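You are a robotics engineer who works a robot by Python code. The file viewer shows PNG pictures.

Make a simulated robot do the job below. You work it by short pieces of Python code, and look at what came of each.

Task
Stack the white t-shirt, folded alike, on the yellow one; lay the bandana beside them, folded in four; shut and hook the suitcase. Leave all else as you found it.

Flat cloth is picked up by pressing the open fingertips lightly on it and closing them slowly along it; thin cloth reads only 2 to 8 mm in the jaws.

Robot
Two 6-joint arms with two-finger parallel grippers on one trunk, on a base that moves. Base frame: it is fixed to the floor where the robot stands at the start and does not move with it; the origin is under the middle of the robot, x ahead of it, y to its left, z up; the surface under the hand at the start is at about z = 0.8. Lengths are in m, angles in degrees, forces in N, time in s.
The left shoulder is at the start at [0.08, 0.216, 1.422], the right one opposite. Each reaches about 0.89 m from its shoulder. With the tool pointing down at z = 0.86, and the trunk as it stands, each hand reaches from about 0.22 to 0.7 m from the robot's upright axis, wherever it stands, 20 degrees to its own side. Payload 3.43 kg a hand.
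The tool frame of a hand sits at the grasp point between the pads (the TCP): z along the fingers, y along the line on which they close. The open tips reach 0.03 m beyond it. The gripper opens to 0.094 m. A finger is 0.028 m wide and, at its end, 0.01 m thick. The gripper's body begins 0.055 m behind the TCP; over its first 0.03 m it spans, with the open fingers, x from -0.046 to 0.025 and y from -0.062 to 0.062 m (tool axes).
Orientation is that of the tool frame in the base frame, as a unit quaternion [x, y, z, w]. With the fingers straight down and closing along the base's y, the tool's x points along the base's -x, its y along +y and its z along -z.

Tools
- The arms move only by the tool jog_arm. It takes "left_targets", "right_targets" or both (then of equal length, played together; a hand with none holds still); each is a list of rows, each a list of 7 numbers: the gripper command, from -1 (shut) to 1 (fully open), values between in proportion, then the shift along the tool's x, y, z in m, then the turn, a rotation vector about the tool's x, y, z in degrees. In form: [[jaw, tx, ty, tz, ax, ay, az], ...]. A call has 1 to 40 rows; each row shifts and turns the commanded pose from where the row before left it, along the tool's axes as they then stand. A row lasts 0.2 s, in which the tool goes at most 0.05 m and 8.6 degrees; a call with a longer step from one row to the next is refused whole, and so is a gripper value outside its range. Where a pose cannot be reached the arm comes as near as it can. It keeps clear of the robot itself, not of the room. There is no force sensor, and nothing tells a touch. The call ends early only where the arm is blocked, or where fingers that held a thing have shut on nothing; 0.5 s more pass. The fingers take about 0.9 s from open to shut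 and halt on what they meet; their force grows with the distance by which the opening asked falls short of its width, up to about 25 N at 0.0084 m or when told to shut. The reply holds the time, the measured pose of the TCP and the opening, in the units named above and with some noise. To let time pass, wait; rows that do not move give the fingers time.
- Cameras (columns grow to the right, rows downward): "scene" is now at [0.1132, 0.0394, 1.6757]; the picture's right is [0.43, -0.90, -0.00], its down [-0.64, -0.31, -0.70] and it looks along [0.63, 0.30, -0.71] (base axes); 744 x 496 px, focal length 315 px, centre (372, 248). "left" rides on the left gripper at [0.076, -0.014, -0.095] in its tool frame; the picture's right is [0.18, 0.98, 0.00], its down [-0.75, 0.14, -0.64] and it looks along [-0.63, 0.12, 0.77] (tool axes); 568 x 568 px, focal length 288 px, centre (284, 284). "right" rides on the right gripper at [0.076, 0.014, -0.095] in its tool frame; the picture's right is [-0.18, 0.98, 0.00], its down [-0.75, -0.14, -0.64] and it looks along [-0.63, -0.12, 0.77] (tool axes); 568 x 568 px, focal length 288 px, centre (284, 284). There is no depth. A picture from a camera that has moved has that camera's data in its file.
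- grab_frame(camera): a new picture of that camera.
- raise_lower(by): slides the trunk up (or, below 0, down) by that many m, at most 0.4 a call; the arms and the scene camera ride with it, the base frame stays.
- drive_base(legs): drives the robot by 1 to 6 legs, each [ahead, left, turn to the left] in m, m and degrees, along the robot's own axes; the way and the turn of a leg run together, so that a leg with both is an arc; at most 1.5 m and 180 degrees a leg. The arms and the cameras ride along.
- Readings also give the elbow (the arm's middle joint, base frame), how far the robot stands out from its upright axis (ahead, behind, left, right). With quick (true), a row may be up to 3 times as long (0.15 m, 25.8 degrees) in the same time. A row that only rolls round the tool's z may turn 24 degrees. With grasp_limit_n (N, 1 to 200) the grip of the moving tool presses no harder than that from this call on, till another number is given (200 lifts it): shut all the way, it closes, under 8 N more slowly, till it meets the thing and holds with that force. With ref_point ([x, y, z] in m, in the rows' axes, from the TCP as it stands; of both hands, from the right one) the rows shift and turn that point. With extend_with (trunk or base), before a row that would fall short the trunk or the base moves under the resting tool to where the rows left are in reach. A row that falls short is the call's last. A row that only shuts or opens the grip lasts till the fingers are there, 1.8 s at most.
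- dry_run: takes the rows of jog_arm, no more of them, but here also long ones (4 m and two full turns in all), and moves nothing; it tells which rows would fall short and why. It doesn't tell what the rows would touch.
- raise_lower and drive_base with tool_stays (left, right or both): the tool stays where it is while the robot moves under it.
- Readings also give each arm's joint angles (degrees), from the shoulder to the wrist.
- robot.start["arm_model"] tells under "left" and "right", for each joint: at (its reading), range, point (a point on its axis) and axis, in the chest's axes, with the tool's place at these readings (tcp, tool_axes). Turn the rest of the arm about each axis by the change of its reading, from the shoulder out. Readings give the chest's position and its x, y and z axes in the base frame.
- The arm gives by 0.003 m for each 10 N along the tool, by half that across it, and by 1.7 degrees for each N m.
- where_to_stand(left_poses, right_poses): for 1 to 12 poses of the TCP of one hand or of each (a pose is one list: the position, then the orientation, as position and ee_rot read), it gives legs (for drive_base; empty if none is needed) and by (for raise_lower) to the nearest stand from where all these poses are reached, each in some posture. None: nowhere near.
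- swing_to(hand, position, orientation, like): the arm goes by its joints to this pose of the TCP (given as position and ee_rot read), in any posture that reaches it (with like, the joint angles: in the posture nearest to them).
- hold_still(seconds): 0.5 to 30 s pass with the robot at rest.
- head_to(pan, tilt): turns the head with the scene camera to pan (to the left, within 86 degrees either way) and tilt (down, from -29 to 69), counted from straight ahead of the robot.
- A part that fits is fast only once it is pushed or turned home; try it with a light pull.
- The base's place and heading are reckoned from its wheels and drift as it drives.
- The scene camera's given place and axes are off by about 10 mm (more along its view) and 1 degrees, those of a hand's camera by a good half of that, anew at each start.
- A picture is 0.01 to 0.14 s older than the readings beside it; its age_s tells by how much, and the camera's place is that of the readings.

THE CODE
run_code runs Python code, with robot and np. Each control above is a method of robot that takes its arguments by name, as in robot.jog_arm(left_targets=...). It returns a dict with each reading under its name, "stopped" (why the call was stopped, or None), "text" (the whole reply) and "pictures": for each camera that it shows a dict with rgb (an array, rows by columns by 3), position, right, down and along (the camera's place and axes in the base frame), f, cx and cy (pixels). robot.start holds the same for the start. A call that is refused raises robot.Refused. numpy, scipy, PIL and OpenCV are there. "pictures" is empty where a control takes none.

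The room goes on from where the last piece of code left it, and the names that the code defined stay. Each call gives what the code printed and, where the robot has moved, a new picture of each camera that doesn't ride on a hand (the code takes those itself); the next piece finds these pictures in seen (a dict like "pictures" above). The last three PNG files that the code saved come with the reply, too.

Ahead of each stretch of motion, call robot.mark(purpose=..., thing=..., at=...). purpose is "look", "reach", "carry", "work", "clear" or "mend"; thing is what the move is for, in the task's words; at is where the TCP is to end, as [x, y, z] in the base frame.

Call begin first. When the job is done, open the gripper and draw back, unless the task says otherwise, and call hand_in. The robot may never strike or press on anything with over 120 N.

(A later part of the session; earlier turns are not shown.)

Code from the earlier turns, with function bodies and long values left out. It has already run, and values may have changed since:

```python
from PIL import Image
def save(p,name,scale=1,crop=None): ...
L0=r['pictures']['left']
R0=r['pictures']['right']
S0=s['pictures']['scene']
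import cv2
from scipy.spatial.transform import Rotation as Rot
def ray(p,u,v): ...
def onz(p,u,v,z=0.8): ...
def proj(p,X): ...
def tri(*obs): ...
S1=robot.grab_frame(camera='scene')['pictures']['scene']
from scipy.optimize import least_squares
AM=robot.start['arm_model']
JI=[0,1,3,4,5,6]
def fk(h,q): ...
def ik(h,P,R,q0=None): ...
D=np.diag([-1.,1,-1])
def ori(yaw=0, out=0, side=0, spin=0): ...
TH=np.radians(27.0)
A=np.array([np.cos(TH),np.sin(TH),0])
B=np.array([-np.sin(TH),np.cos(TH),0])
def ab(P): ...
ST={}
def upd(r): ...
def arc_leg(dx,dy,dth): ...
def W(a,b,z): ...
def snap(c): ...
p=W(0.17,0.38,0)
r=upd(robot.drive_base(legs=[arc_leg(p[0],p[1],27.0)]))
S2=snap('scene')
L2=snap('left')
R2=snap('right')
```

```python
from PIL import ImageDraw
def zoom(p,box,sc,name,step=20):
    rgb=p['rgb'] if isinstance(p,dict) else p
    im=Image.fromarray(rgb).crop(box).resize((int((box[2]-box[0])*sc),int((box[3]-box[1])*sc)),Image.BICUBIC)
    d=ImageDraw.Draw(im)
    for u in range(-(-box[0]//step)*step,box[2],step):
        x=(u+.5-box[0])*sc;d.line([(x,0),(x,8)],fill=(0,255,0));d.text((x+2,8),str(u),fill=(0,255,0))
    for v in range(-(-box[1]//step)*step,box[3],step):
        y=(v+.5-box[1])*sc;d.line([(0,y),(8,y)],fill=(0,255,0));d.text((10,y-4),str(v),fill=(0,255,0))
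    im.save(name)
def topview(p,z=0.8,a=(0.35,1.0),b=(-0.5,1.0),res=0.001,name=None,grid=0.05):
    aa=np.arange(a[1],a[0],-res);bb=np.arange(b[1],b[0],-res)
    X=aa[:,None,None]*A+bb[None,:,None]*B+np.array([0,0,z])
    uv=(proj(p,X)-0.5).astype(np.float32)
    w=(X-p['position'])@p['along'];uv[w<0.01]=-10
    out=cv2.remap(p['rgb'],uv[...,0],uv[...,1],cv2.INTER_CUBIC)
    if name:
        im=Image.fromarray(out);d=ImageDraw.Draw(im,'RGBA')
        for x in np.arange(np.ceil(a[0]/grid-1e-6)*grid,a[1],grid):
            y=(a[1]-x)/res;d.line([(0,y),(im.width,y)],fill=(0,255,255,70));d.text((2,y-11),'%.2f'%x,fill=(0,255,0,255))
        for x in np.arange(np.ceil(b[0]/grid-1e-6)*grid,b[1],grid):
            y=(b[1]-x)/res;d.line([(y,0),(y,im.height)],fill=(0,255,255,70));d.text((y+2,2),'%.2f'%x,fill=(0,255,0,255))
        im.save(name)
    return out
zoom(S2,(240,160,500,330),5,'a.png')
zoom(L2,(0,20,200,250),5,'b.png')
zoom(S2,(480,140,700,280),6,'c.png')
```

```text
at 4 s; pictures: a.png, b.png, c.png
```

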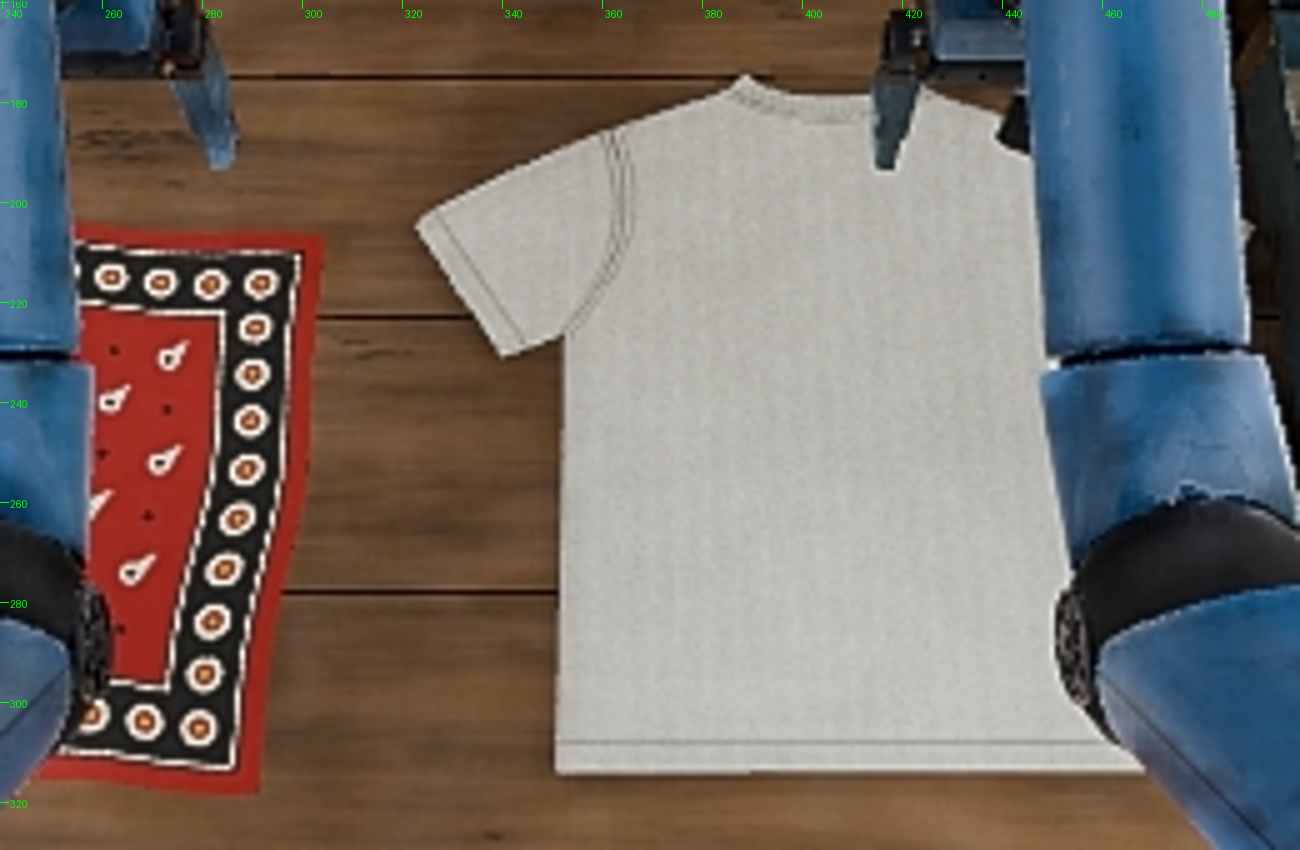

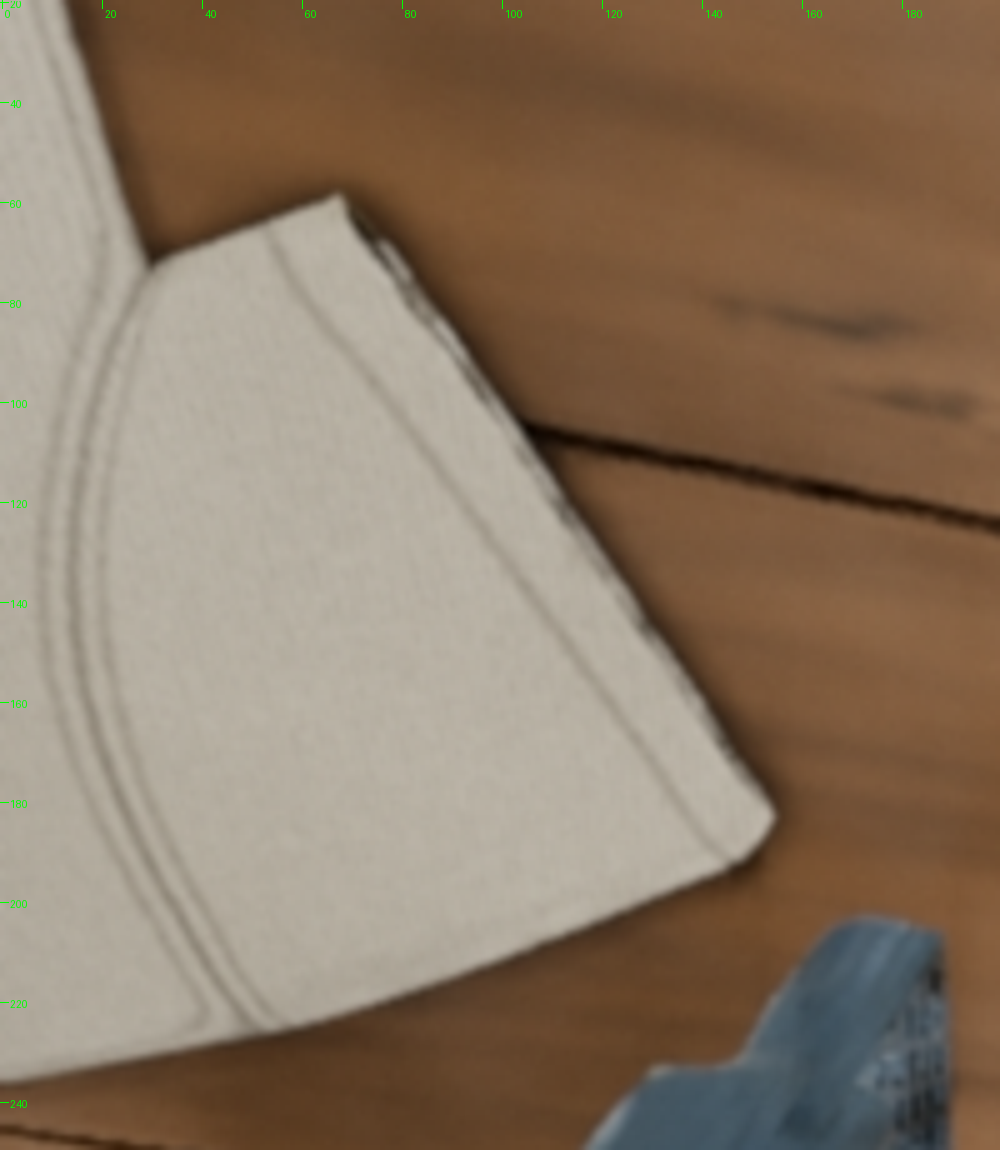

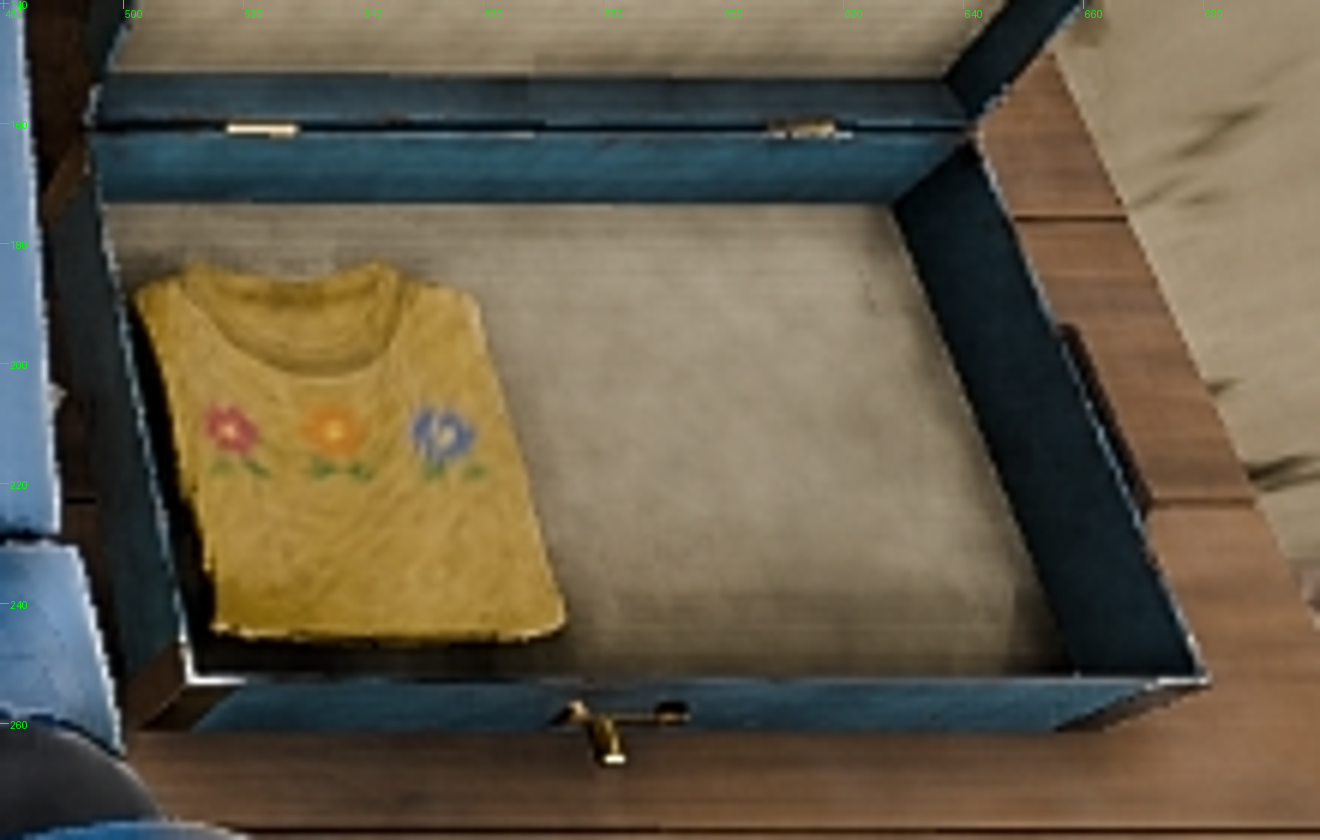

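```python
def cr(o,s,d): return {k:(o[0]+v[0]/s,o[1]+v[1]/s) for k,v in d.items()}
OBS=[]  # (picture, cam, stand, dict)
OBS.append((S2,'scene',1,{**cr((240,160),5,dict(t_slvL1=(414,227),t_slvL2=(503,357),t_pitL=(563,336),t_hemL=(555,773),t_neckL=(746,73),t_seamL=(611,128),t_bc=(324,236),t_d00=(261,283),t_d01=(211,284),t_d02=(161,282),t_d03=(111,277),t_d10=(255,327),t_d20=(253,374),t_d30=(251,420),t_slvR1=(1255,227))),
  **cr((480,140),6,dict(FLt=(188,683),FRt=(1209,683),t_FLb=(135,731),BRt=(975,130),pink=(231,429),orange=(335,429),blue=(444,437),yNL=(213,633),yNR=(567,630),yFL=(135,290),yFR=(475,293),ycL=(196,262),ycR=(382,262),htip=(615,760))),
  **cr((0,0),2,dict(lidL=(1082,106),lidR=(1474,109),knob=(1363,81),pin=(1274,92)))}))
OBS.append((L2,'left',1,{**cr((0,20),5,dict(t_slvL1=(777,818),t_slvL2=(342,193),t_pitL=(150,263),t_seamL=(265,1030))),**cr((0,0),1.5,dict(t_bc=(317,282),t_d00=(375,240),t_d01=(421,248),t_d02=(465,258),t_d03=(508,272),t_d10=(380,188),t_d20=(385,128),t_d30=(388,56)))}))
OBS.append((R2,'right',1,cr((0,0),1.5,dict(t_slvR2=(162,198),t_slvR1=(162,350),t_pitR=(232,212),t_neckR=(469,426),t_seamL=(728,343),pink=(20,337),yFL=(135,437)))))
OBS.append((L0,'left',0,{**cr((20,100),3,dict(FLt=(838,127),t_FLb=(828,76),pink=(773,542),orange=(651,568),blue=(529,594),yNL=(756,277),yNR=(310,412),yFL=(893,660),ycL=(835,699),ycR=(640,735),htip=(148,212),t_slvR2=(1073,311),t_slvR1=(958,537))),**dict(t_pitR=(413,207),t_neckR=(499,306))}))
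OBS.append((S0,'scene',0,{**cr((340,140),5,dict(FLt=(105,938),FRt=(897,920),t_FRb=(868,972),t_FLb=(110,992),BRt=(752,543),orange=(283,762),blue=(364,765),yNL=(172,908),yNR=(441,897),yFR=(403,665),ycR=(343,647),htip=(455,1000),lidR=(852,128),knob=(635,82),pin=(473,103))),**cr((0,0),2,dict(t_slvL1=(410,582),t_slvL2=(427,628),t_pitL=(454,620),t_hemL=(397,787),t_neckL=(546,530),t_neckR=(606,529),t_bc=(375,588)))}))
OBS.append((S1,'scene',0,cr((0,0),2,dict(t_slvL1=(162,497),t_slvL2=(214,534),t_pitL=(240,516),t_neckL=(294,385),t_neckR=(362,360),t_bc=(122,520),FRt=(833,318),FLt=(549,437),orange=(589,344),blue=(624,334),yNL=(568,416),yNR=(671,376),lidL=(364,58)))))
OBS.append((R0,'right',0,dict(FRt=(337,325),t_FRb=(331,291))))
def tool(st,h): return np.array(st[h+'_position']),Rot.from_quat(st[h+'_ee_rot']).as_matrix()
KNOWN=[]
for h,sg,uv in (('left',-1,(284.4,193)),('right',1,(417,193.6))):
    P,R=tool(ST,h);KNOWN.append((S2,'scene',P+R@np.array([0,sg*0.052,0.03]),uv))
CAL={c:np.zeros(6) for c in('scene','left','right')}
def fix(p,c,cal=None,off=None):
    x=(CAL if cal is None else cal)[c]
    M=np.array([p['right'],p['down'],p['along']]).T
    M2=M@Rot.from_rotvec(x[3:]).as_matrix();pos=np.array(p['position'])+M@x[:3]
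    if off is not None:
        Rz=Rot.from_euler('z',off[2]).as_matrix();M2=Rz@M2;pos=Rz@pos+np.array([off[0],off[1],0])
    q=dict(p);q.update(position=pos,right=M2[:,0],down=M2[:,1],along=M2[:,2]);return q
def bundle(OBS,KNOWN,ref=1,ztab=None):
    names=sorted({k for o in OBS for k in o[3]})
    stands=sorted({o[2] for o in OBS}-{ref})
    X0=[]
    for n in names:
        ob=[(o[0],*o[3][n]) for o in OBS if n in o[3]]
        X0.append(onz(*ob[0]) if n.startswith('t_') or len(ob)<2 else tri(*ob)[0])
    ns=len(stands)
    x0=np.r_[np.zeros(18+3*ns),0.8,np.ravel(X0)]
    def un(x):
        cal={c:x[6*i:6*i+6] for i,c in enumerate(('scene','left','right'))}
        offs={s:x[18+3*i:21+3*i] for i,s in enumerate(stands)};offs[ref]=None
        return cal,offs,x[18+3*ns],dict(zip(names,x[19+3*ns:].reshape(-1,3)))
    def f(x,det=False):
        cal,offs,zt,X=un(x);res=[];dd=[]
        for p,c,s,d in OBS:
            q=fix(p,c,cal,offs[s]);e=proj(q,np.array([X[k] for k in d]))-np.array(list(d.values()))
            res.append(e.ravel()/(0.6 if c=='scene' else 1.2));dd.append(dict(zip(d,np.round(e,1).tolist())))
        for p,c,P,uv in KNOWN: res.append((proj(fix(p,c,cal),P)-uv)/1.5)
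        for c in cal:
            k=1 if c=='scene' else .6
            res.append(cal[c]/(k*np.array([.007,.007,.012,.012,.012,.012])))
        for s in stands: res.append(offs[s]/[.006,.006,.008])
        res.append([(X[n][2]-zt)/0.0015 for n in names if n.startswith('t_')])
        if ztab is not None: res.append([(zt-ztab)/0.0005])
        return dd if det else np.concatenate(res)
    s=least_squares(f,x0,loss='soft_l1',x_scale=0.01)
    cov=np.linalg.pinv(s.jac.T@s.jac)
    return un(s.x),f(s.x,True),np.sqrt(np.diag(cov))[:19+3*ns],s.cost
(cal,offs,zt,X),det,sd,cost=bundle(OBS,KNOWN)
print(cal,offs,zt,sd,cost)
for d in det: print({k:v for k,v in d.items() if np.hypot(*v)>1.5})
for k,v in X.items(): print(k,ab(v))
```

```text
{'scene': array([ 0.0066, -0.0113,  0.0036,  0.0019,  0.0121, -0.0018]), 'left': array([ 0.0002,  0.0032, -0.0006, -0.0023, -0.0008,  0.0029]), 'right': array([ 0.0003,  0.0054,  0.0029, -0.004 ,  0.0013,  0.002 ])} {0: array([ 0.0007,  0.0018, -0.0013]), 1: None} 0.8033661968589203 [0.0026 0.0048 0.0026 0.005  0.0019 0.0024 0.0024 0.0033 0.0049 0.006  0.0044 0.0038 0.003  0.0044 0.0051 0.008  0.006  0.0041 0.0017 0.0031 0.0021 0.0057] 33.08283720190862
{}
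{}
{'yFL': [0.6, -5.8]}
{'yNR': [-0.2, -1.5], 'yFL': [0.4, 2.0]}
{}
{}
{}
BRt [ 0.9311 -0.496   0.8575]
FLt [ 0.6141 -0.0154  0.8583]
FRt [ 0.6133 -0.4894  0.8574]
blue [ 0.7649 -0.1912  0.8209]
htip [ 0.5842 -0.2202  0.8327]
knob [ 1.017  -0.3562  1.1838]
lidL [ 0.9736 -0.0164  1.1814]
lidR [ 0.9875 -0.4886  1.1702]
orange [ 0.7674 -0.1347  0.8229]
pin [ 1.0076 -0.2534  1.1762]
pink [ 0.7685 -0.0817  0.8217]
t_FLb [ 0.613  -0.0155  0.8025]
t_FRb [ 0.6096 -0.4867  0.8032]
t_bc [0.7968 0.5731 0.8032]
t_d00 [0.7633 0.6093 0.8034]
t_d01 [0.7629 0.6397 0.8034]
t_d02 [0.7641 0.6698 0.8034]
t_d03 [0.768  0.7009 0.8034]
t_d10 [0.7326 0.6094 0.8035]
t_d20 [0.7021 0.6086 0.8032]
t_d30 [0.6713 0.6065 0.8033]
t_hemL [0.4624 0.4231 0.8032]
t_neckL [0.9195 0.3083 0.8036]
t_neckR [0.9187 0.2021 0.8033]
t_pitL [0.7269 0.4235 0.8023]
t_pitR [0.7265 0.0859 0.8033]
t_seamL [0.8757 0.3962 0.8036]
t_slvL1 [0.8036 0.5169 0.8044]
t_slvL2 [0.7112 0.4591 0.8046]
t_slvR1 [ 0.8031 -0.0085  0.8036]
t_slvR2 [0.7118 0.0494 0.8032]
yFL [ 0.8512 -0.0491  0.8268]
yFR [ 0.8537 -0.2303  0.8193]
yNL [ 0.662  -0.0552  0.8142]
yNR [ 0.6608 -0.2271  0.8183]
ycL [ 0.8703 -0.0825  0.8236]
ycR [ 0.8786 -0.1898  0.8129]
at 4 s; pictures: none, as the robot has not moved
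```

```python
CAL.update(cal);PTS={k:ab(v) for k,v in X.items()}
RT=Rot.from_euler('z',TH).as_matrix()
def pose(a,b,z,yaw=0,out=0,side=0,tip=True):
    # table coords; z of the fingertips' middle; tilts about table axes
    R=RT@ori(0,out,side,yaw);P=W(a,b,z)
    if tip: P=P-0.03*R[:,2]
    return P,R
def chest(): return np.array(ST['chest position']),np.array(ST['chest axes']).T
def segd(p1,q1,p2,q2):
    t=np.linspace(0,1,15)[:,None];x=p1+(q1-p1)*t;y=p2+(q2-p2)*t
    return np.linalg.norm(x[:,None]-y[None],axis=-1).min()
def caps(h,q):
    p,R,pts=fk(h,q)
    return [(pts[1],pts[3],.055),(pts[3],pts[4],.048),(pts[4],pts[5],.042),(pts[5],p-0.1*R[:,2],.045),(p+R@[-.01,-.04,-.07],p+R@[-.01,.04,-.07],.038),(p+R@[.04,0,-.1],p+R@[.08,0,-.1],.028),(p-.05*R[:,2],p+.02*R[:,2],.02)]
def clear(ql,qr): return min(segd(a[0],a[1],b[0],b[1])-a[2]-b[2] for a in caps('left',ql) for b in caps('right',qr))
def check(Ls,Rs,cz=None,base=None,show=True):
    C,CR=chest()
    if base is not None: C=W(base[0],base[1],C[2]);CR=Rot.from_euler('z',27+base[2],degrees=True).as_matrix()
    if cz: C=np.array([C[0],C[1],cz])
    q={h:np.array(ST[h+'_joint angles']) for h in('left','right')};out=[]
    for i in range(len(Ls or Rs)):
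        e={'left':0,'right':0}
        for h,S in(('left',Ls),('right',Rs)):
            if S: q[h],e[h]=ik(h,CR.T@(S[i][0]-C),CR.T@S[i][1],q[h])
        c=clear(q['left'],q['right']);out.append((e['left'],e['right'],c))
        if show: print(i,np.round(q['left'][JI]).astype(int),'%.0f'%e['left'],np.round(q['right'][JI]).astype(int),'%.0f'%e['right'],'clr %.3f'%c)
    return np.array(out)
def foldpath(a0,b0,a1,b1,z0,z1,hgt,yaw0,yaw1,side1,out1,n=6,side0=0,out0=0):
    L=[]
    for s in np.linspace(0,1,n+1):
        u=(1-np.cos(np.pi*s))/2
        L.append(pose(a0+(a1-a0)*u,b0+(b1-b0)*u,z0+(z1-z0)*u+hgt*np.sin(np.pi*s),yaw0+(yaw1-yaw0)*s,out0+(out1-out0)*s,side0+(side1-side0)*s))
    return L
print(ab(chest()[0]))
for cz in (1.34,1.30):
  for sl,ol,sr,orr in((0,15,35,0),(10,25,35,10)):
    print(cz,sl,ol,sr,orr)
    Ls=foldpath(0.775,0.495,0.775,0.195,.802,.812,.11,-58,-122,sl,ol,4)
    Rs=foldpath(0.50,0.419,0.50,0.272,.802,.812,.055,90,90,sr,orr,4)
    check(Ls,Rs,cz)
```

```text
[0.1727 0.3869 1.4218]
1.34 0 15 35 0
0 [-11  30  65   0 -95 -46] 0 [ -45    0  107    0 -107  -45] 0 clr 0.037
1 [ -16   31   78   -1 -105  -58] 0 [ -38   -4  119    7 -109  -50] 0 clr 0.061
2 [ -27   36   75   -4 -104  -63] 0 [ -23  -11  127   17 -109  -61] 0 clr 0.072
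3 [-37  44  55  -7 -90 -69] 0 [  -5  -15  126   28 -107  -77] 0 clr 0.088
4 [-41  58  12 -11 -60 -76] 1 [   7  -17  117   36 -103  -90] 0 clr 0.095
1.34 10 25 35 10
0 [-11  30  65   0 -95 -46] 0 [ -45    0  107    0 -107  -45] 0 clr 0.037
1 [ -18   29   80   -5 -104  -57] 0 [ -39   -6  120    6 -107  -50] 0 clr 0.055
2 [ -30   35   77  -11 -103  -62] 0 [ -25  -14  130   14 -104  -61] 0 clr 0.060
3 [-41  43  54 -18 -89 -64] 0 [ -5 -20 130  26 -99 -80] 0 clr 0.071
4 [-46  57  12 -28 -61 -61] 8 [  9 -22 121  36 -94 -98] 0 clr 0.089
1.3 0 15 35 0
0 [ -11   30   72    0 -102  -46] 0 [ -45    2  113    0 -114  -45] 0 clr 0.037
1 [ -16   32   83   -1 -112  -58] 0 [ -38   -3  124    8 -115  -49] 4 clr 0.059
2 [ -27   38   78   -4 -110  -64] 0 [ -23   -9  133   18 -115  -58] 4 clr 0.062
3 [-37  45  60  -7 -96 -70] 0 [  -5  -13  132   29 -114  -73] 0 clr 0.075
4 [-41  50  37 -10 -76 -79] 0 [   7  -16  124   37 -109  -86] 0 clr 0.095
1.3 10 25 35 10
0 [ -11   30   72    0 -102  -46] 0 [ -45    2  113    0 -114  -45] 0 clr 0.037
1 [ -18   31   85   -5 -111  -58] 0 [ -39   -3  125    6 -115  -49] 0 clr 0.050
2 [ -30   37   80  -11 -109  -63] 0 [ -25  -11  135   15 -112  -59] 0 clr 0.045
3 [-41  44  60 -18 -95 -66] 0 [  -5  -18  136   27 -106  -77] 0 clr 0.054
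4 [-46  52  29 -26 -73 -67] 0 [   9  -21  127   37 -100  -93] 0 clr 0.073
at 4 s; pictures: none, as the robot has not moved
```

```python
from scipy.interpolate import PchipInterpolator
from scipy.spatial.transform import Slerp, RotationSpline
CMD={};JAW={'left':1.,'right':1.}
def sync(hs=('left','right')):
    for h in hs: CMD[h]=tool(ST,h)
sync()
def jw(w): return float(np.clip(2*w/0.094-1,-1,1))
def torows(h,S):
    P,R=CMD[h];rows=[]
    for p,r,j in S:
        rows.append([float(j),*(R.T@(p-P)).tolist(),*Rot.from_matrix(R.T@r).as_rotvec(degrees=True).tolist()]);P,R=p,r
    return rows
def tipof(h,st=None):
    P,R=tool(st or ST,h);return ab(P+0.03*R[:,2])
def status():
    for h in('left','right'):
        P,R=tool(ST,h)
        print(h,'tip',tipof(h),'err mm',np.round(ab(P-CMD[h][0])*1000,1),'rot %.1f'%np.degrees(Rot.from_matrix(R@CMD[h][1].T).magnitude()),'open',ST[h+'_opening'],ST[h+'_joint angles'])
    print('t',ST['time'],'chest',ab(ST['chest position']),'stopped',ST['stopped'])
def dry(L=None,R=None):
    kw={h+'_targets':torows(h,S) for h,S in(('left',L),('right',R)) if S}
    print(robot.dry_run(**kw)['text'])
def run(L=None,R=None,quiet=False,**k):
    kw={h+'_targets':torows(h,S) for h,S in(('left',L),('right',R)) if S}
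    r=upd(robot.jog_arm(**kw,**k))
    for h,S in(('left',L),('right',R)):
        if S: CMD[h]=S[-1][:2];JAW[h]=S[-1][2]
    if not quiet: status()
    if r['stopped']: print(r['text'])
    return r
def path(h,wps,n,ts=None,jaw=None,ease=True,start=None,jspan=(0,1)):
    # smooth path from the commanded pose through waypoints (P,R)
    w=[start or CMD[h]]+[x[:2] for x in wps]
    if ts is None:
        d=[max(np.linalg.norm(b[0]-a[0]),0.25*Rot.from_matrix(a[1].T@b[1]).magnitude(),1e-4) for a,b in zip(w,w[1:])]
        ts=np.cumsum(d)/np.sum(d)
    ts=np.r_[0,ts];ts[-1]=1
    f=PchipInterpolator(ts,np.array([x[0] for x in w]));g=Slerp(ts,Rot.from_matrix([x[1] for x in w]))
    s=np.arange(1,n+1)/n
    u=0.35*s+0.65*(1-np.cos(np.pi*s))/2 if ease else s
    j0=JAW[h];j1=j0 if jaw is None else jaw
    return [(f(x),g(min(x,1)).as_matrix(),j0+(j1-j0)*np.clip((y-jspan[0])/(jspan[1]-jspan[0]),0,1)) for x,y in zip(u,s)]
def trunk(by,**k):
    r=upd(robot.raise_lower(by=by,**k));sync();status();return r
Ls=path('left',[pose(0.772,0.494,0.93,-58)],16,jaw=jw(0.046),jspan=(.3,.8))
Rs=path('right',[pose(0.50,0.419,0.925,90)],16,jaw=jw(0.046),jspan=(.3,.8))
c=check(Ls,Rs,show=False);print(c.max(0),c.min(0));dry(Ls,Rs)
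```

```text
[0.     2.5734 0.2752] [0.     0.     0.0358]
every row is in reach
at 4 s; pictures: scene
```

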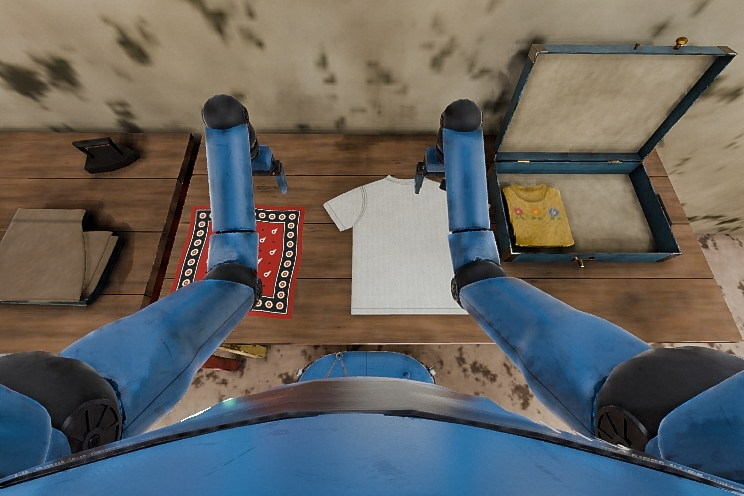

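```python
Ls=path('left',[pose(0.772,0.494,0.92,-58)],16,jaw=jw(0.046),jspan=(.3,.8))
Rs=path('right',[pose(0.50,0.419,0.915,90)],16,jaw=jw(0.046),jspan=(.3,.8))
robot.mark(purpose='reach',thing='white t-shirt (left sleeve and hem corner)',at=pose(0.772,0.494,0.802,-58)[0].tolist())
run(Ls,Rs)
L3=snap('left');R3=snap('right');S3=snap('scene');ST3=dict(ST)
trunk(-0.08)
L4=snap('left');R4=snap('right');S4=snap('scene');ST4=dict(ST)
Image.fromarray(np.vstack([np.hstack([L3['rgb'],R3['rgb']]),np.hstack([L4['rgb'],R4['rgb']])])).save('h.png')
```

```text
left tip [0.7718 0.4924 0.9198] err mm [-0.2 -1.7 -0.2] rot 0.3 open 0.0459 [-11.6, 29.6, 0.0, 72.4, -0.2, -102.0, -46.1]
right tip [0.5002 0.4177 0.9148] err mm [ 0.1 -1.2 -0.2] rot 0.3 open 0.0456 [-45.4, 1.2, 0.0, 111.7, -0.3, -112.9, -44.9]
t 8.1 chest [0.1724 0.3852 1.4218] stopped None
left tip [0.7723 0.4923 0.8408] err mm [0. 0. 0.] rot 0.0 open 0.0459 [-11.6, 29.7, 0.0, 72.5, -0.2, -102.1, -46.1]
right tip [0.5003 0.4175 0.8358] err mm [0. 0. 0.] rot 0.0 open 0.0456 [-45.3, 1.2, 0.0, 112.0, -0.2, -113.1, -44.9]
t 9.6 chest [0.1723 0.3851 1.3415] stopped None
at 10 s; pictures: scene, h.png
```

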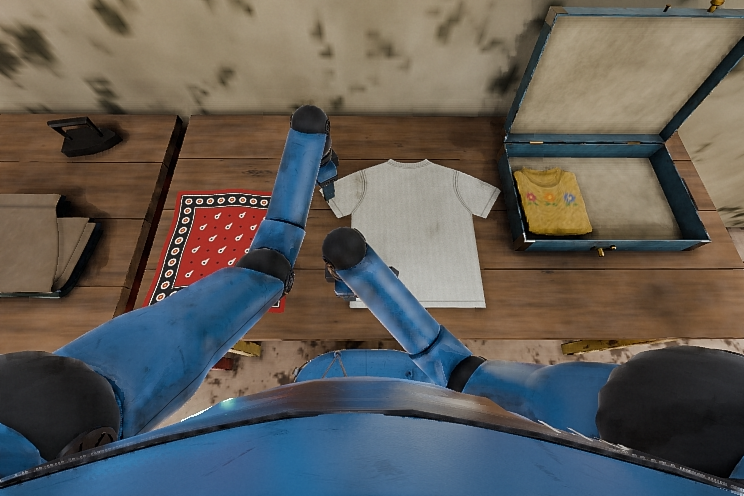

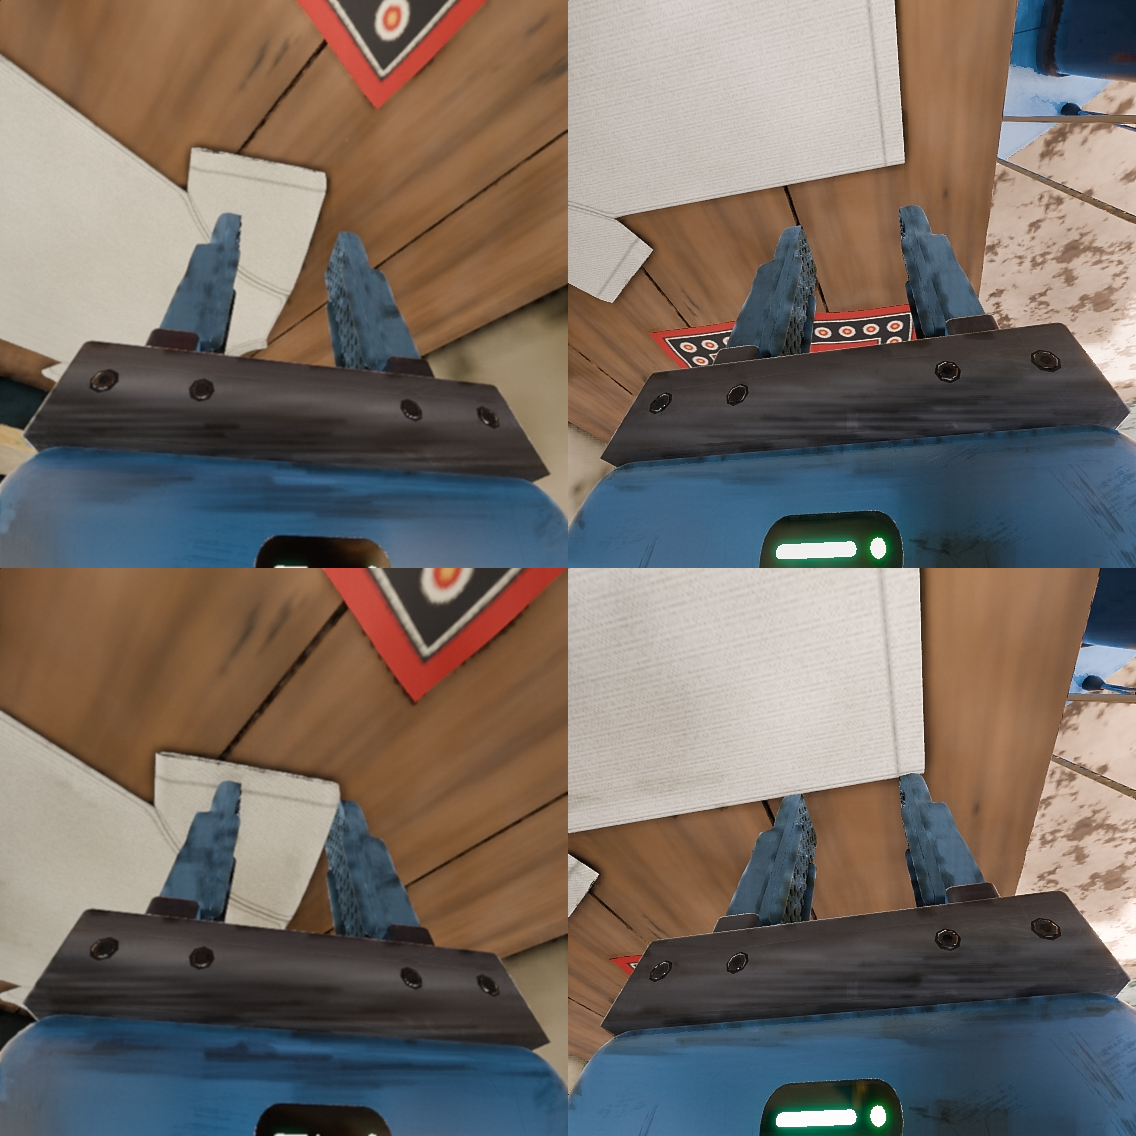

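```python
def sub(p,d,w=4):
    g=cv2.cvtColor(p['rgb'],cv2.COLOR_RGB2GRAY).astype(np.float32);o={}
    for k,v in d.items():
        if k.startswith('t_d'): o[k]=v;continue
        c=cv2.cornerSubPix(g,np.array([[v]],np.float32)-.5,(w,w),(-1,-1),(3,40,.01))[0,0]+.5
        o[k]=tuple(c) if np.hypot(*(c-v))<2.5 else v
    return o
OBS.append((L3,'left',1,sub(L3,dict(t_slvL2=(191,147),t_slvL1=(327,173),t_pitL=(187,192),t_bc=(377,108),t_d00=(393,17)))))
OBS.append((L4,'left',1,sub(L4,dict(t_slvL2=(156,184),t_slvL1=(340,215),t_pitL=(154,238),t_bc=(416,137)))))
OBS.append((R3,'right',1,sub(R3,dict(t_hemL=(337,163),t_pitL=(49,218),t_slvL2=(85,250),t_slvL1=(45,303),t_bc=(84,332)))))
OBS.append((R4,'right',1,sub(R4,dict(t_hemL=(356,205),t_slvL2=(32,307),t_bc=(42,390)))))
OBS.append((S4,'scene',1,sub(S4,dict(t_hemR=(485.5,307.5),t_slvR1=(500.5,191),t_slvR2=(485.5,218.5),t_pitR=(472,215),t_neckL=(390,158.5),t_neckR=(427,158.5),t_slvL2=(338,218.5),t_pitL=(351,214),t_hemL=(349,307.5)),3)))
(cal,offs,zt,X),det,sd,cost=bundle(OBS,KNOWN)
print(cal,offs,zt,sd,cost)
for d in det: print({k:v for k,v in d.items() if np.hypot(*v)>1.5})
for k,v in X.items(): print(k,ab(v))
CAL.update(cal);PTS={k:ab(v) for k,v in X.items()}
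def feet(h,p,z,w=None,pz=None,sc=1.5):
    # draw fingertip ends as they are, and where they would land at height z
    P,R=tool(ST,h) if pz is None else pz;w=ST[h+'_opening'] if w is None else w;q=fix(p,h)
    im=Image.fromarray(p['rgb']).resize((int(568*sc),)*2,Image.BICUBIC);d=ImageDraw.Draw(im)
    for sg in(1,-1):
        c=np.array([P+R@[x,sg*y,0.03] for x,y in((.014,w/2),(.014,w/2+.01),(-.014,w/2+.01),(-.014,w/2))])
        if pz is None: d.polygon([tuple(u*sc) for u in proj(q,c)],outline=(255,255,0))
        c[:,2]=z;d.polygon([tuple(u*sc) for u in proj(q,c)],outline=(255,0,0))
    return np.array(im)
Image.fromarray(np.hstack([feet('left',L4,zt),feet('right',R4,zt)])).save('h.png')
```

```text
{'scene': array([ 0.0058, -0.0141,  0.0035, -0.0036,  0.0136, -0.0012]), 'left': array([-0.0005,  0.0017, -0.0069,  0.0005, -0.0048,  0.0008]), 'right': array([ 0.0009,  0.0049, -0.005 , -0.    , -0.0028,  0.0016])} {0: array([ 0.0014,  0.0043, -0.0004]), 1: None} 0.8098063589579089 [0.0017 0.0037 0.002  0.0042 0.0015 0.0015 0.0012 0.0022 0.0025 0.0041 0.0036 0.0029 0.0017 0.0024 0.0028 0.0051 0.0047 0.0029 0.0013 0.0018 0.0019 0.0036] 43.712430355225344
{}
{}
{'yFL': [0.6, -6.2]}
{'yNR': [-0.1, -1.5], 'yFL': [0.4, 2.5]}
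{}
{'yNR': [-0.1, -1.5]}
{}
{}
{}
{'t_bc': [-2.1, 0.6]}
{}
{}
BRt [ 0.9233 -0.4901  0.8622]
FLt [ 0.6093 -0.013   0.8642]
FRt [ 0.6078 -0.4825  0.8642]
blue [ 0.7588 -0.1876  0.8264]
htip [ 0.5795 -0.2163  0.8389]
knob [ 1.0109 -0.3515  1.1851]
lidL [ 0.9693 -0.0147  1.1816]
lidR [ 0.9811 -0.4826  1.172 ]
orange [ 0.7614 -0.1315  0.8281]
pin [ 1.0018 -0.2496  1.1774]
pink [ 0.7604 -0.0778  0.8302]
t_FLb [ 0.6079 -0.0132  0.809 ]
t_FRb [ 0.6046 -0.4806  0.8097]
t_bc [0.7914 0.5704 0.8083]
t_d00 [0.7573 0.6062 0.8096]
t_d01 [0.7565 0.6365 0.8098]
t_d02 [0.7577 0.6664 0.8099]
t_d03 [0.7615 0.6971 0.8098]
t_d10 [0.7264 0.6065 0.81  ]
t_d20 [0.6962 0.6058 0.8097]
t_d30 [0.6657 0.6038 0.8098]
t_hemL [0.4591 0.4216 0.8094]
t_hemR [0.4557 0.0891 0.8098]
t_neckL [0.9111 0.3071 0.81  ]
t_neckR [0.9099 0.2014 0.8098]
t_pitL [0.7208 0.4219 0.8089]
t_pitR [0.7196 0.0868 0.8098]
t_seamL [0.8679 0.3951 0.8103]
t_slvL1 [0.7963 0.5141 0.8109]
t_slvL2 [0.7051 0.4571 0.8116]
t_slvR1 [ 0.7953 -0.0067  0.8102]
t_slvR2 [0.7048 0.0507 0.8098]
yFL [ 0.8426 -0.0462  0.8343]
yFR [ 0.847  -0.2267  0.824 ]
yNL [ 0.6567 -0.0525  0.8202]
yNR [ 0.6554 -0.2231  0.8245]
ycL [ 0.8631 -0.0795  0.8288]
ycR [ 0.8715 -0.1863  0.8179]
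at 10 s; pictures: h.png
```

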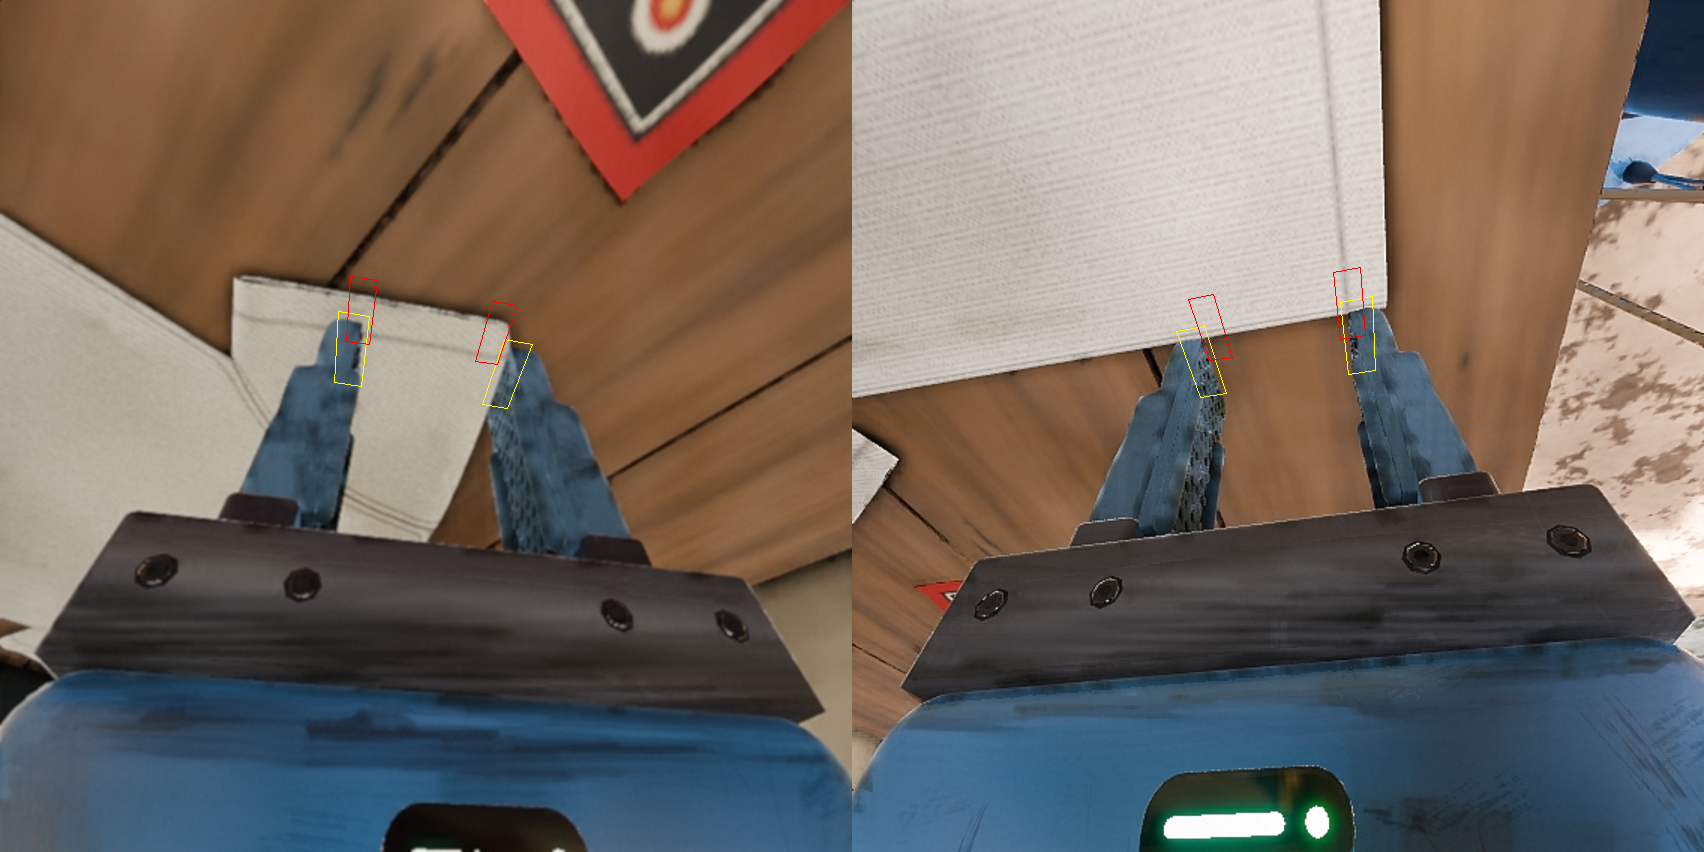

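```python
gl=(0.769,0.4865);gr=(0.497,0.4135)
Ls=path('left',[pose(*gl,0.82,-58),pose(*gl,0.804,-58)],6,ts=[.5,1])
Rs=path('right',[pose(*gr,0.82,90),pose(*gr,0.804,90)],6,ts=[.5,1])
run(Ls,Rs)
def hands(name='h.png',sc=1.4):
    global Lp,Rp
    Lp=snap('left');Rp=snap('right')
    save(np.hstack([Lp['rgb'],Rp['rgb']]),name,sc)
hands();L5,R5=Lp,Rp
```

```text
left tip [0.7689 0.4869 0.8037] err mm [-0.1  0.4 -0.3] rot 0.3 open 0.0459 [-12.1, 29.0, 0.0, 67.0, 0.1, -95.9, -45.9]
right tip [0.4965 0.4135 0.8033] err mm [-0.3 -0.1 -0.7] rot 0.5 open 0.0456 [-44.8, -0.8, 0.0, 108.2, 0.5, -107.4, -45.1]
t 11.1 chest [0.1723 0.3851 1.3415] stopped None
at 11 s; pictures: scene, h.png
```

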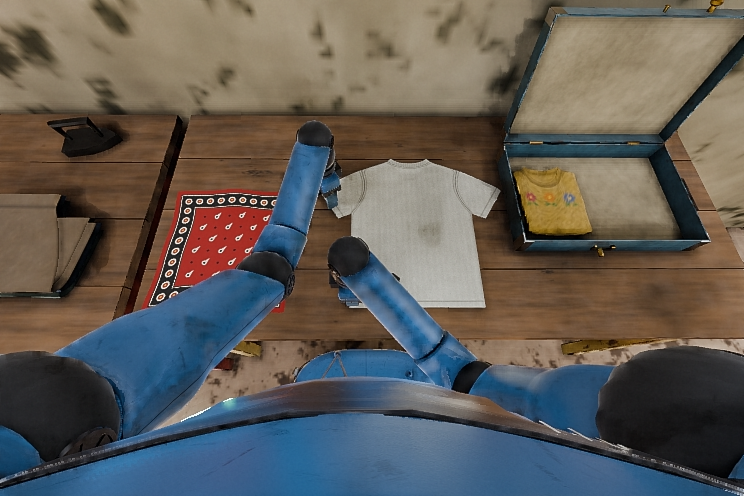

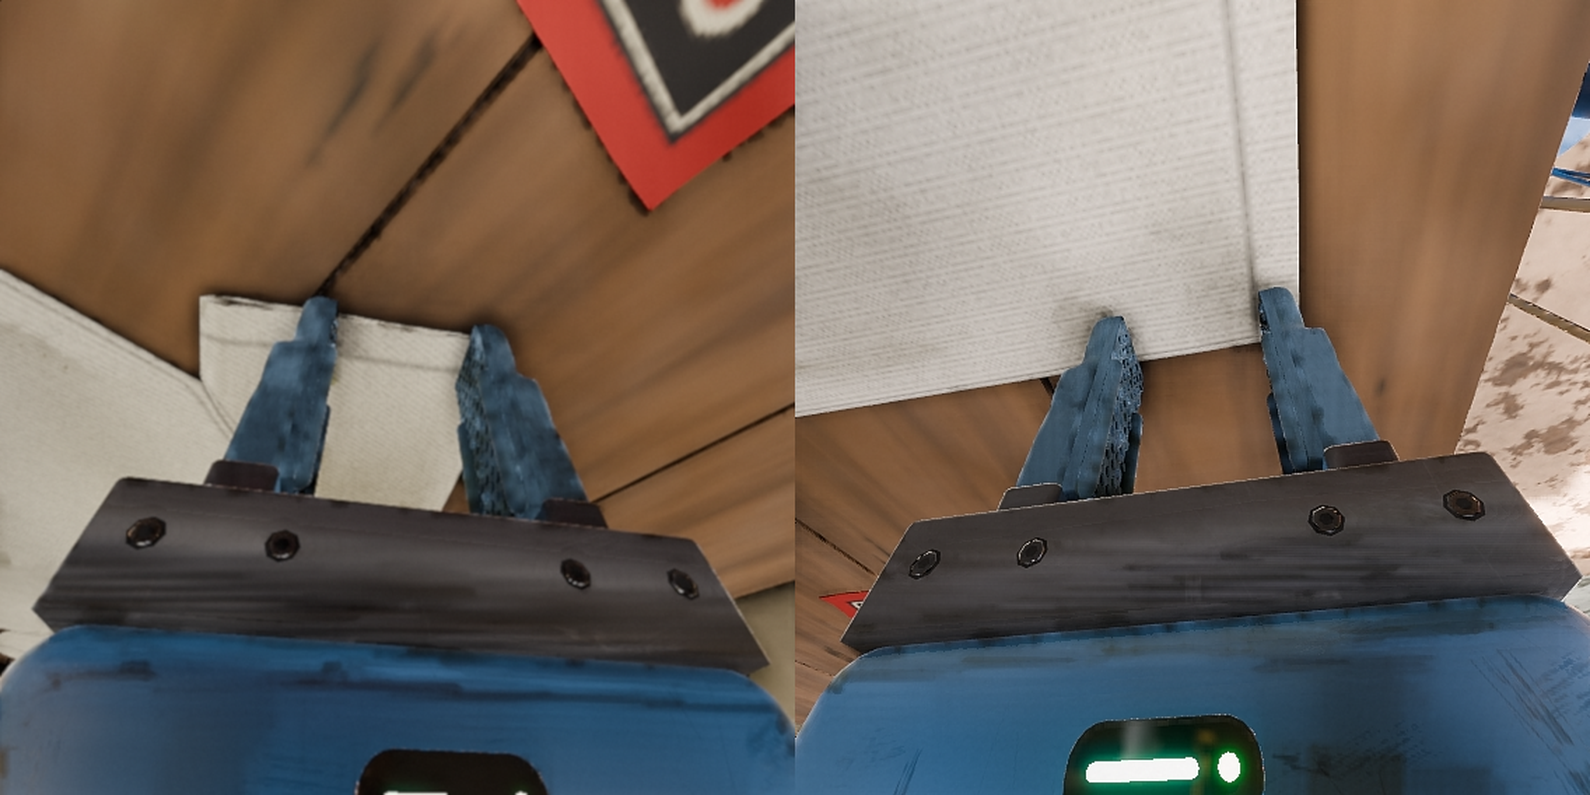

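```python
run(path('left',[pose(*gl,0.800,-58)],2),path('right',[pose(*gr,0.800,90)],2))
hands();L6,R6=Lp,Rp
for p,q,h,d in((L5,L6,'left',dict(t_bc=(464,151),t_slvL2=(143,211))),(R5,R6,'right',dict())):
    for k,v in d.items():
        for x in(p,q):
            u=sub(x,{k:v},5)[k];print(k,u,proj(fix(x,h),X[k]))
```

```text
left tip [0.7689 0.4868 0.8024] err mm [-0.2  0.3  2.4] rot 0.3 open 0.0459 [-12.1, 29.1, 0.0, 66.4, 0.1, -95.5, -45.9]
right tip [0.4965 0.4136 0.8017] err mm [-0.4 -0.1  1.7] rot 0.4 open 0.0456 [-44.8, -0.8, 0.0, 107.8, 0.4, -107.0, -45.2]
t 11.9 chest [0.1712 0.3851 1.3417] stopped None
t_bc (np.float32(465.2189), np.float32(151.40796)) [463.4181 150.7321]
t_bc (464, 151) [465.1907 151.5084]
t_slvL2 (np.float32(142.7624), np.float32(211.85193)) [142.0827 212.5618]
t_slvL2 (np.float32(141.04697), np.float32(212.12401)) [140.8708 213.93  ]
at 12 s; pictures: scene, h.png
```

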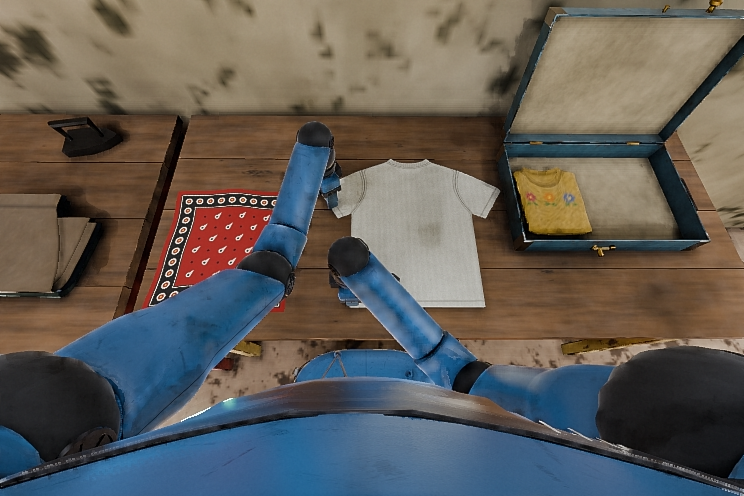

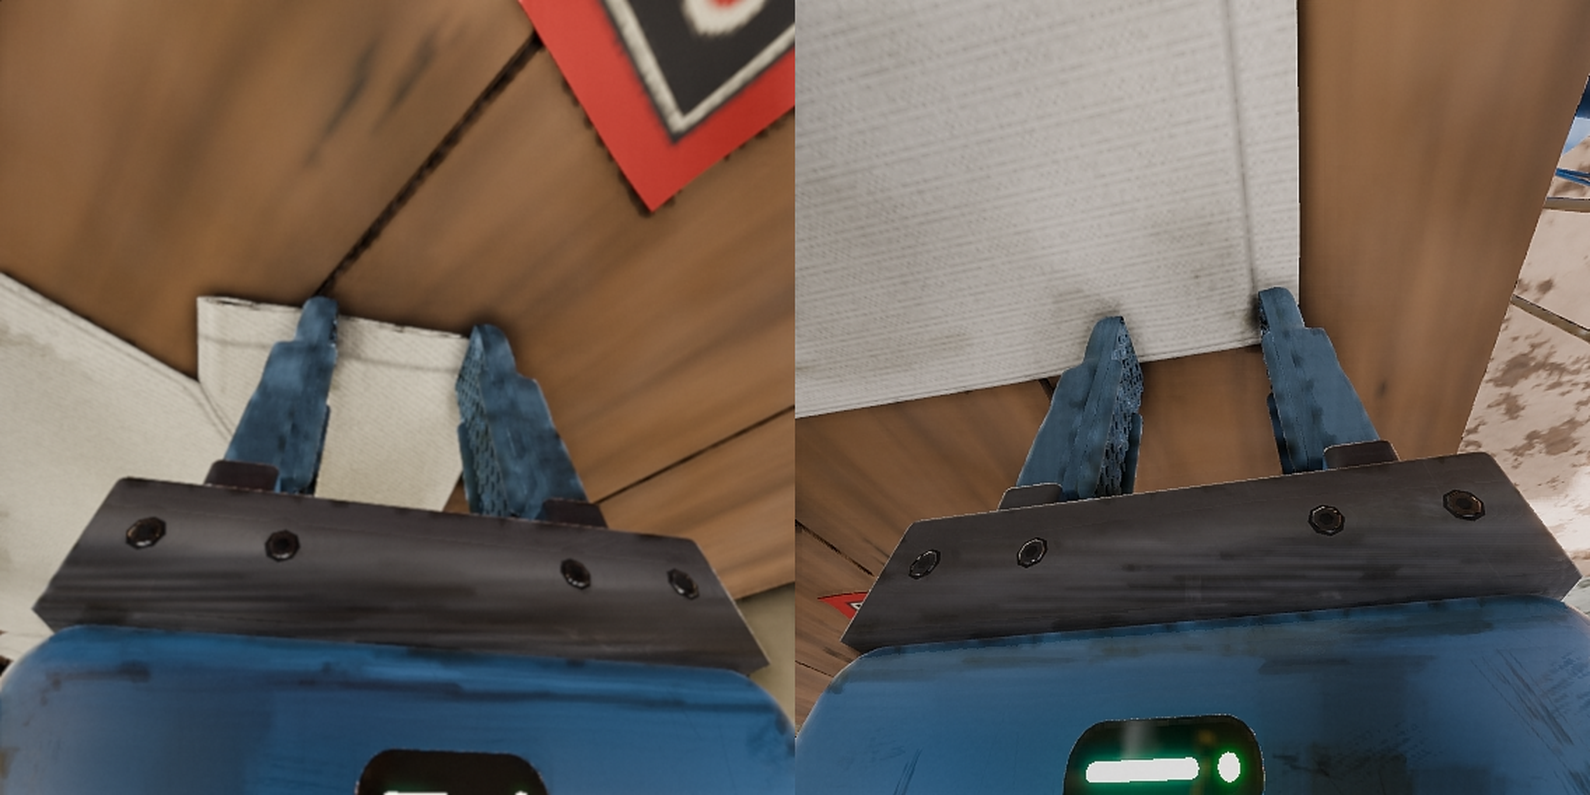

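```python
def pinch(h,shift=(0,0,0),dz=0.0,w0=None,step=0.0045,wait=2):
    P,R=CMD[h];w0=(JAW[h]+1)*0.047 if w0 is None else w0
    ws=list(np.arange(w0-step,0.0115,-step))
    sh=W(*shift);S=[]
    for w in ws: S.append((P+sh*(w0-w)/w0+[0,0,dz],R,jw(w)))
    for i in range(wait+1): S.append((P+sh+[0,0,dz],R,-1.))
    return S
robot.mark(purpose='work',thing='white t-shirt: pinch left sleeve and hem corner',at=CMD['left'][0].tolist())
run(pinch('left',dz=0.001),pinch('right',(0.016,0,0),dz=0.001))
hands()
```

```text
left tip [0.7687 0.4863 0.8026] err mm [-0.4 -0.1  1.6] rot 0.4 open 0.0054 [-12.1, 29.1, 0.0, 66.6, 0.2, -95.6, -45.9]
right tip [0.5116 0.4139 0.8018] err mm [-1.2  0.4  0.8] rot 0.5 open 0.0078 [-43.2, 1.1, 0.0, 105.8, 0.3, -107.0, -47.2]
t 14.0 chest [0.1712 0.3851 1.3415] stopped None
at 14 s; pictures: scene, h.png
```

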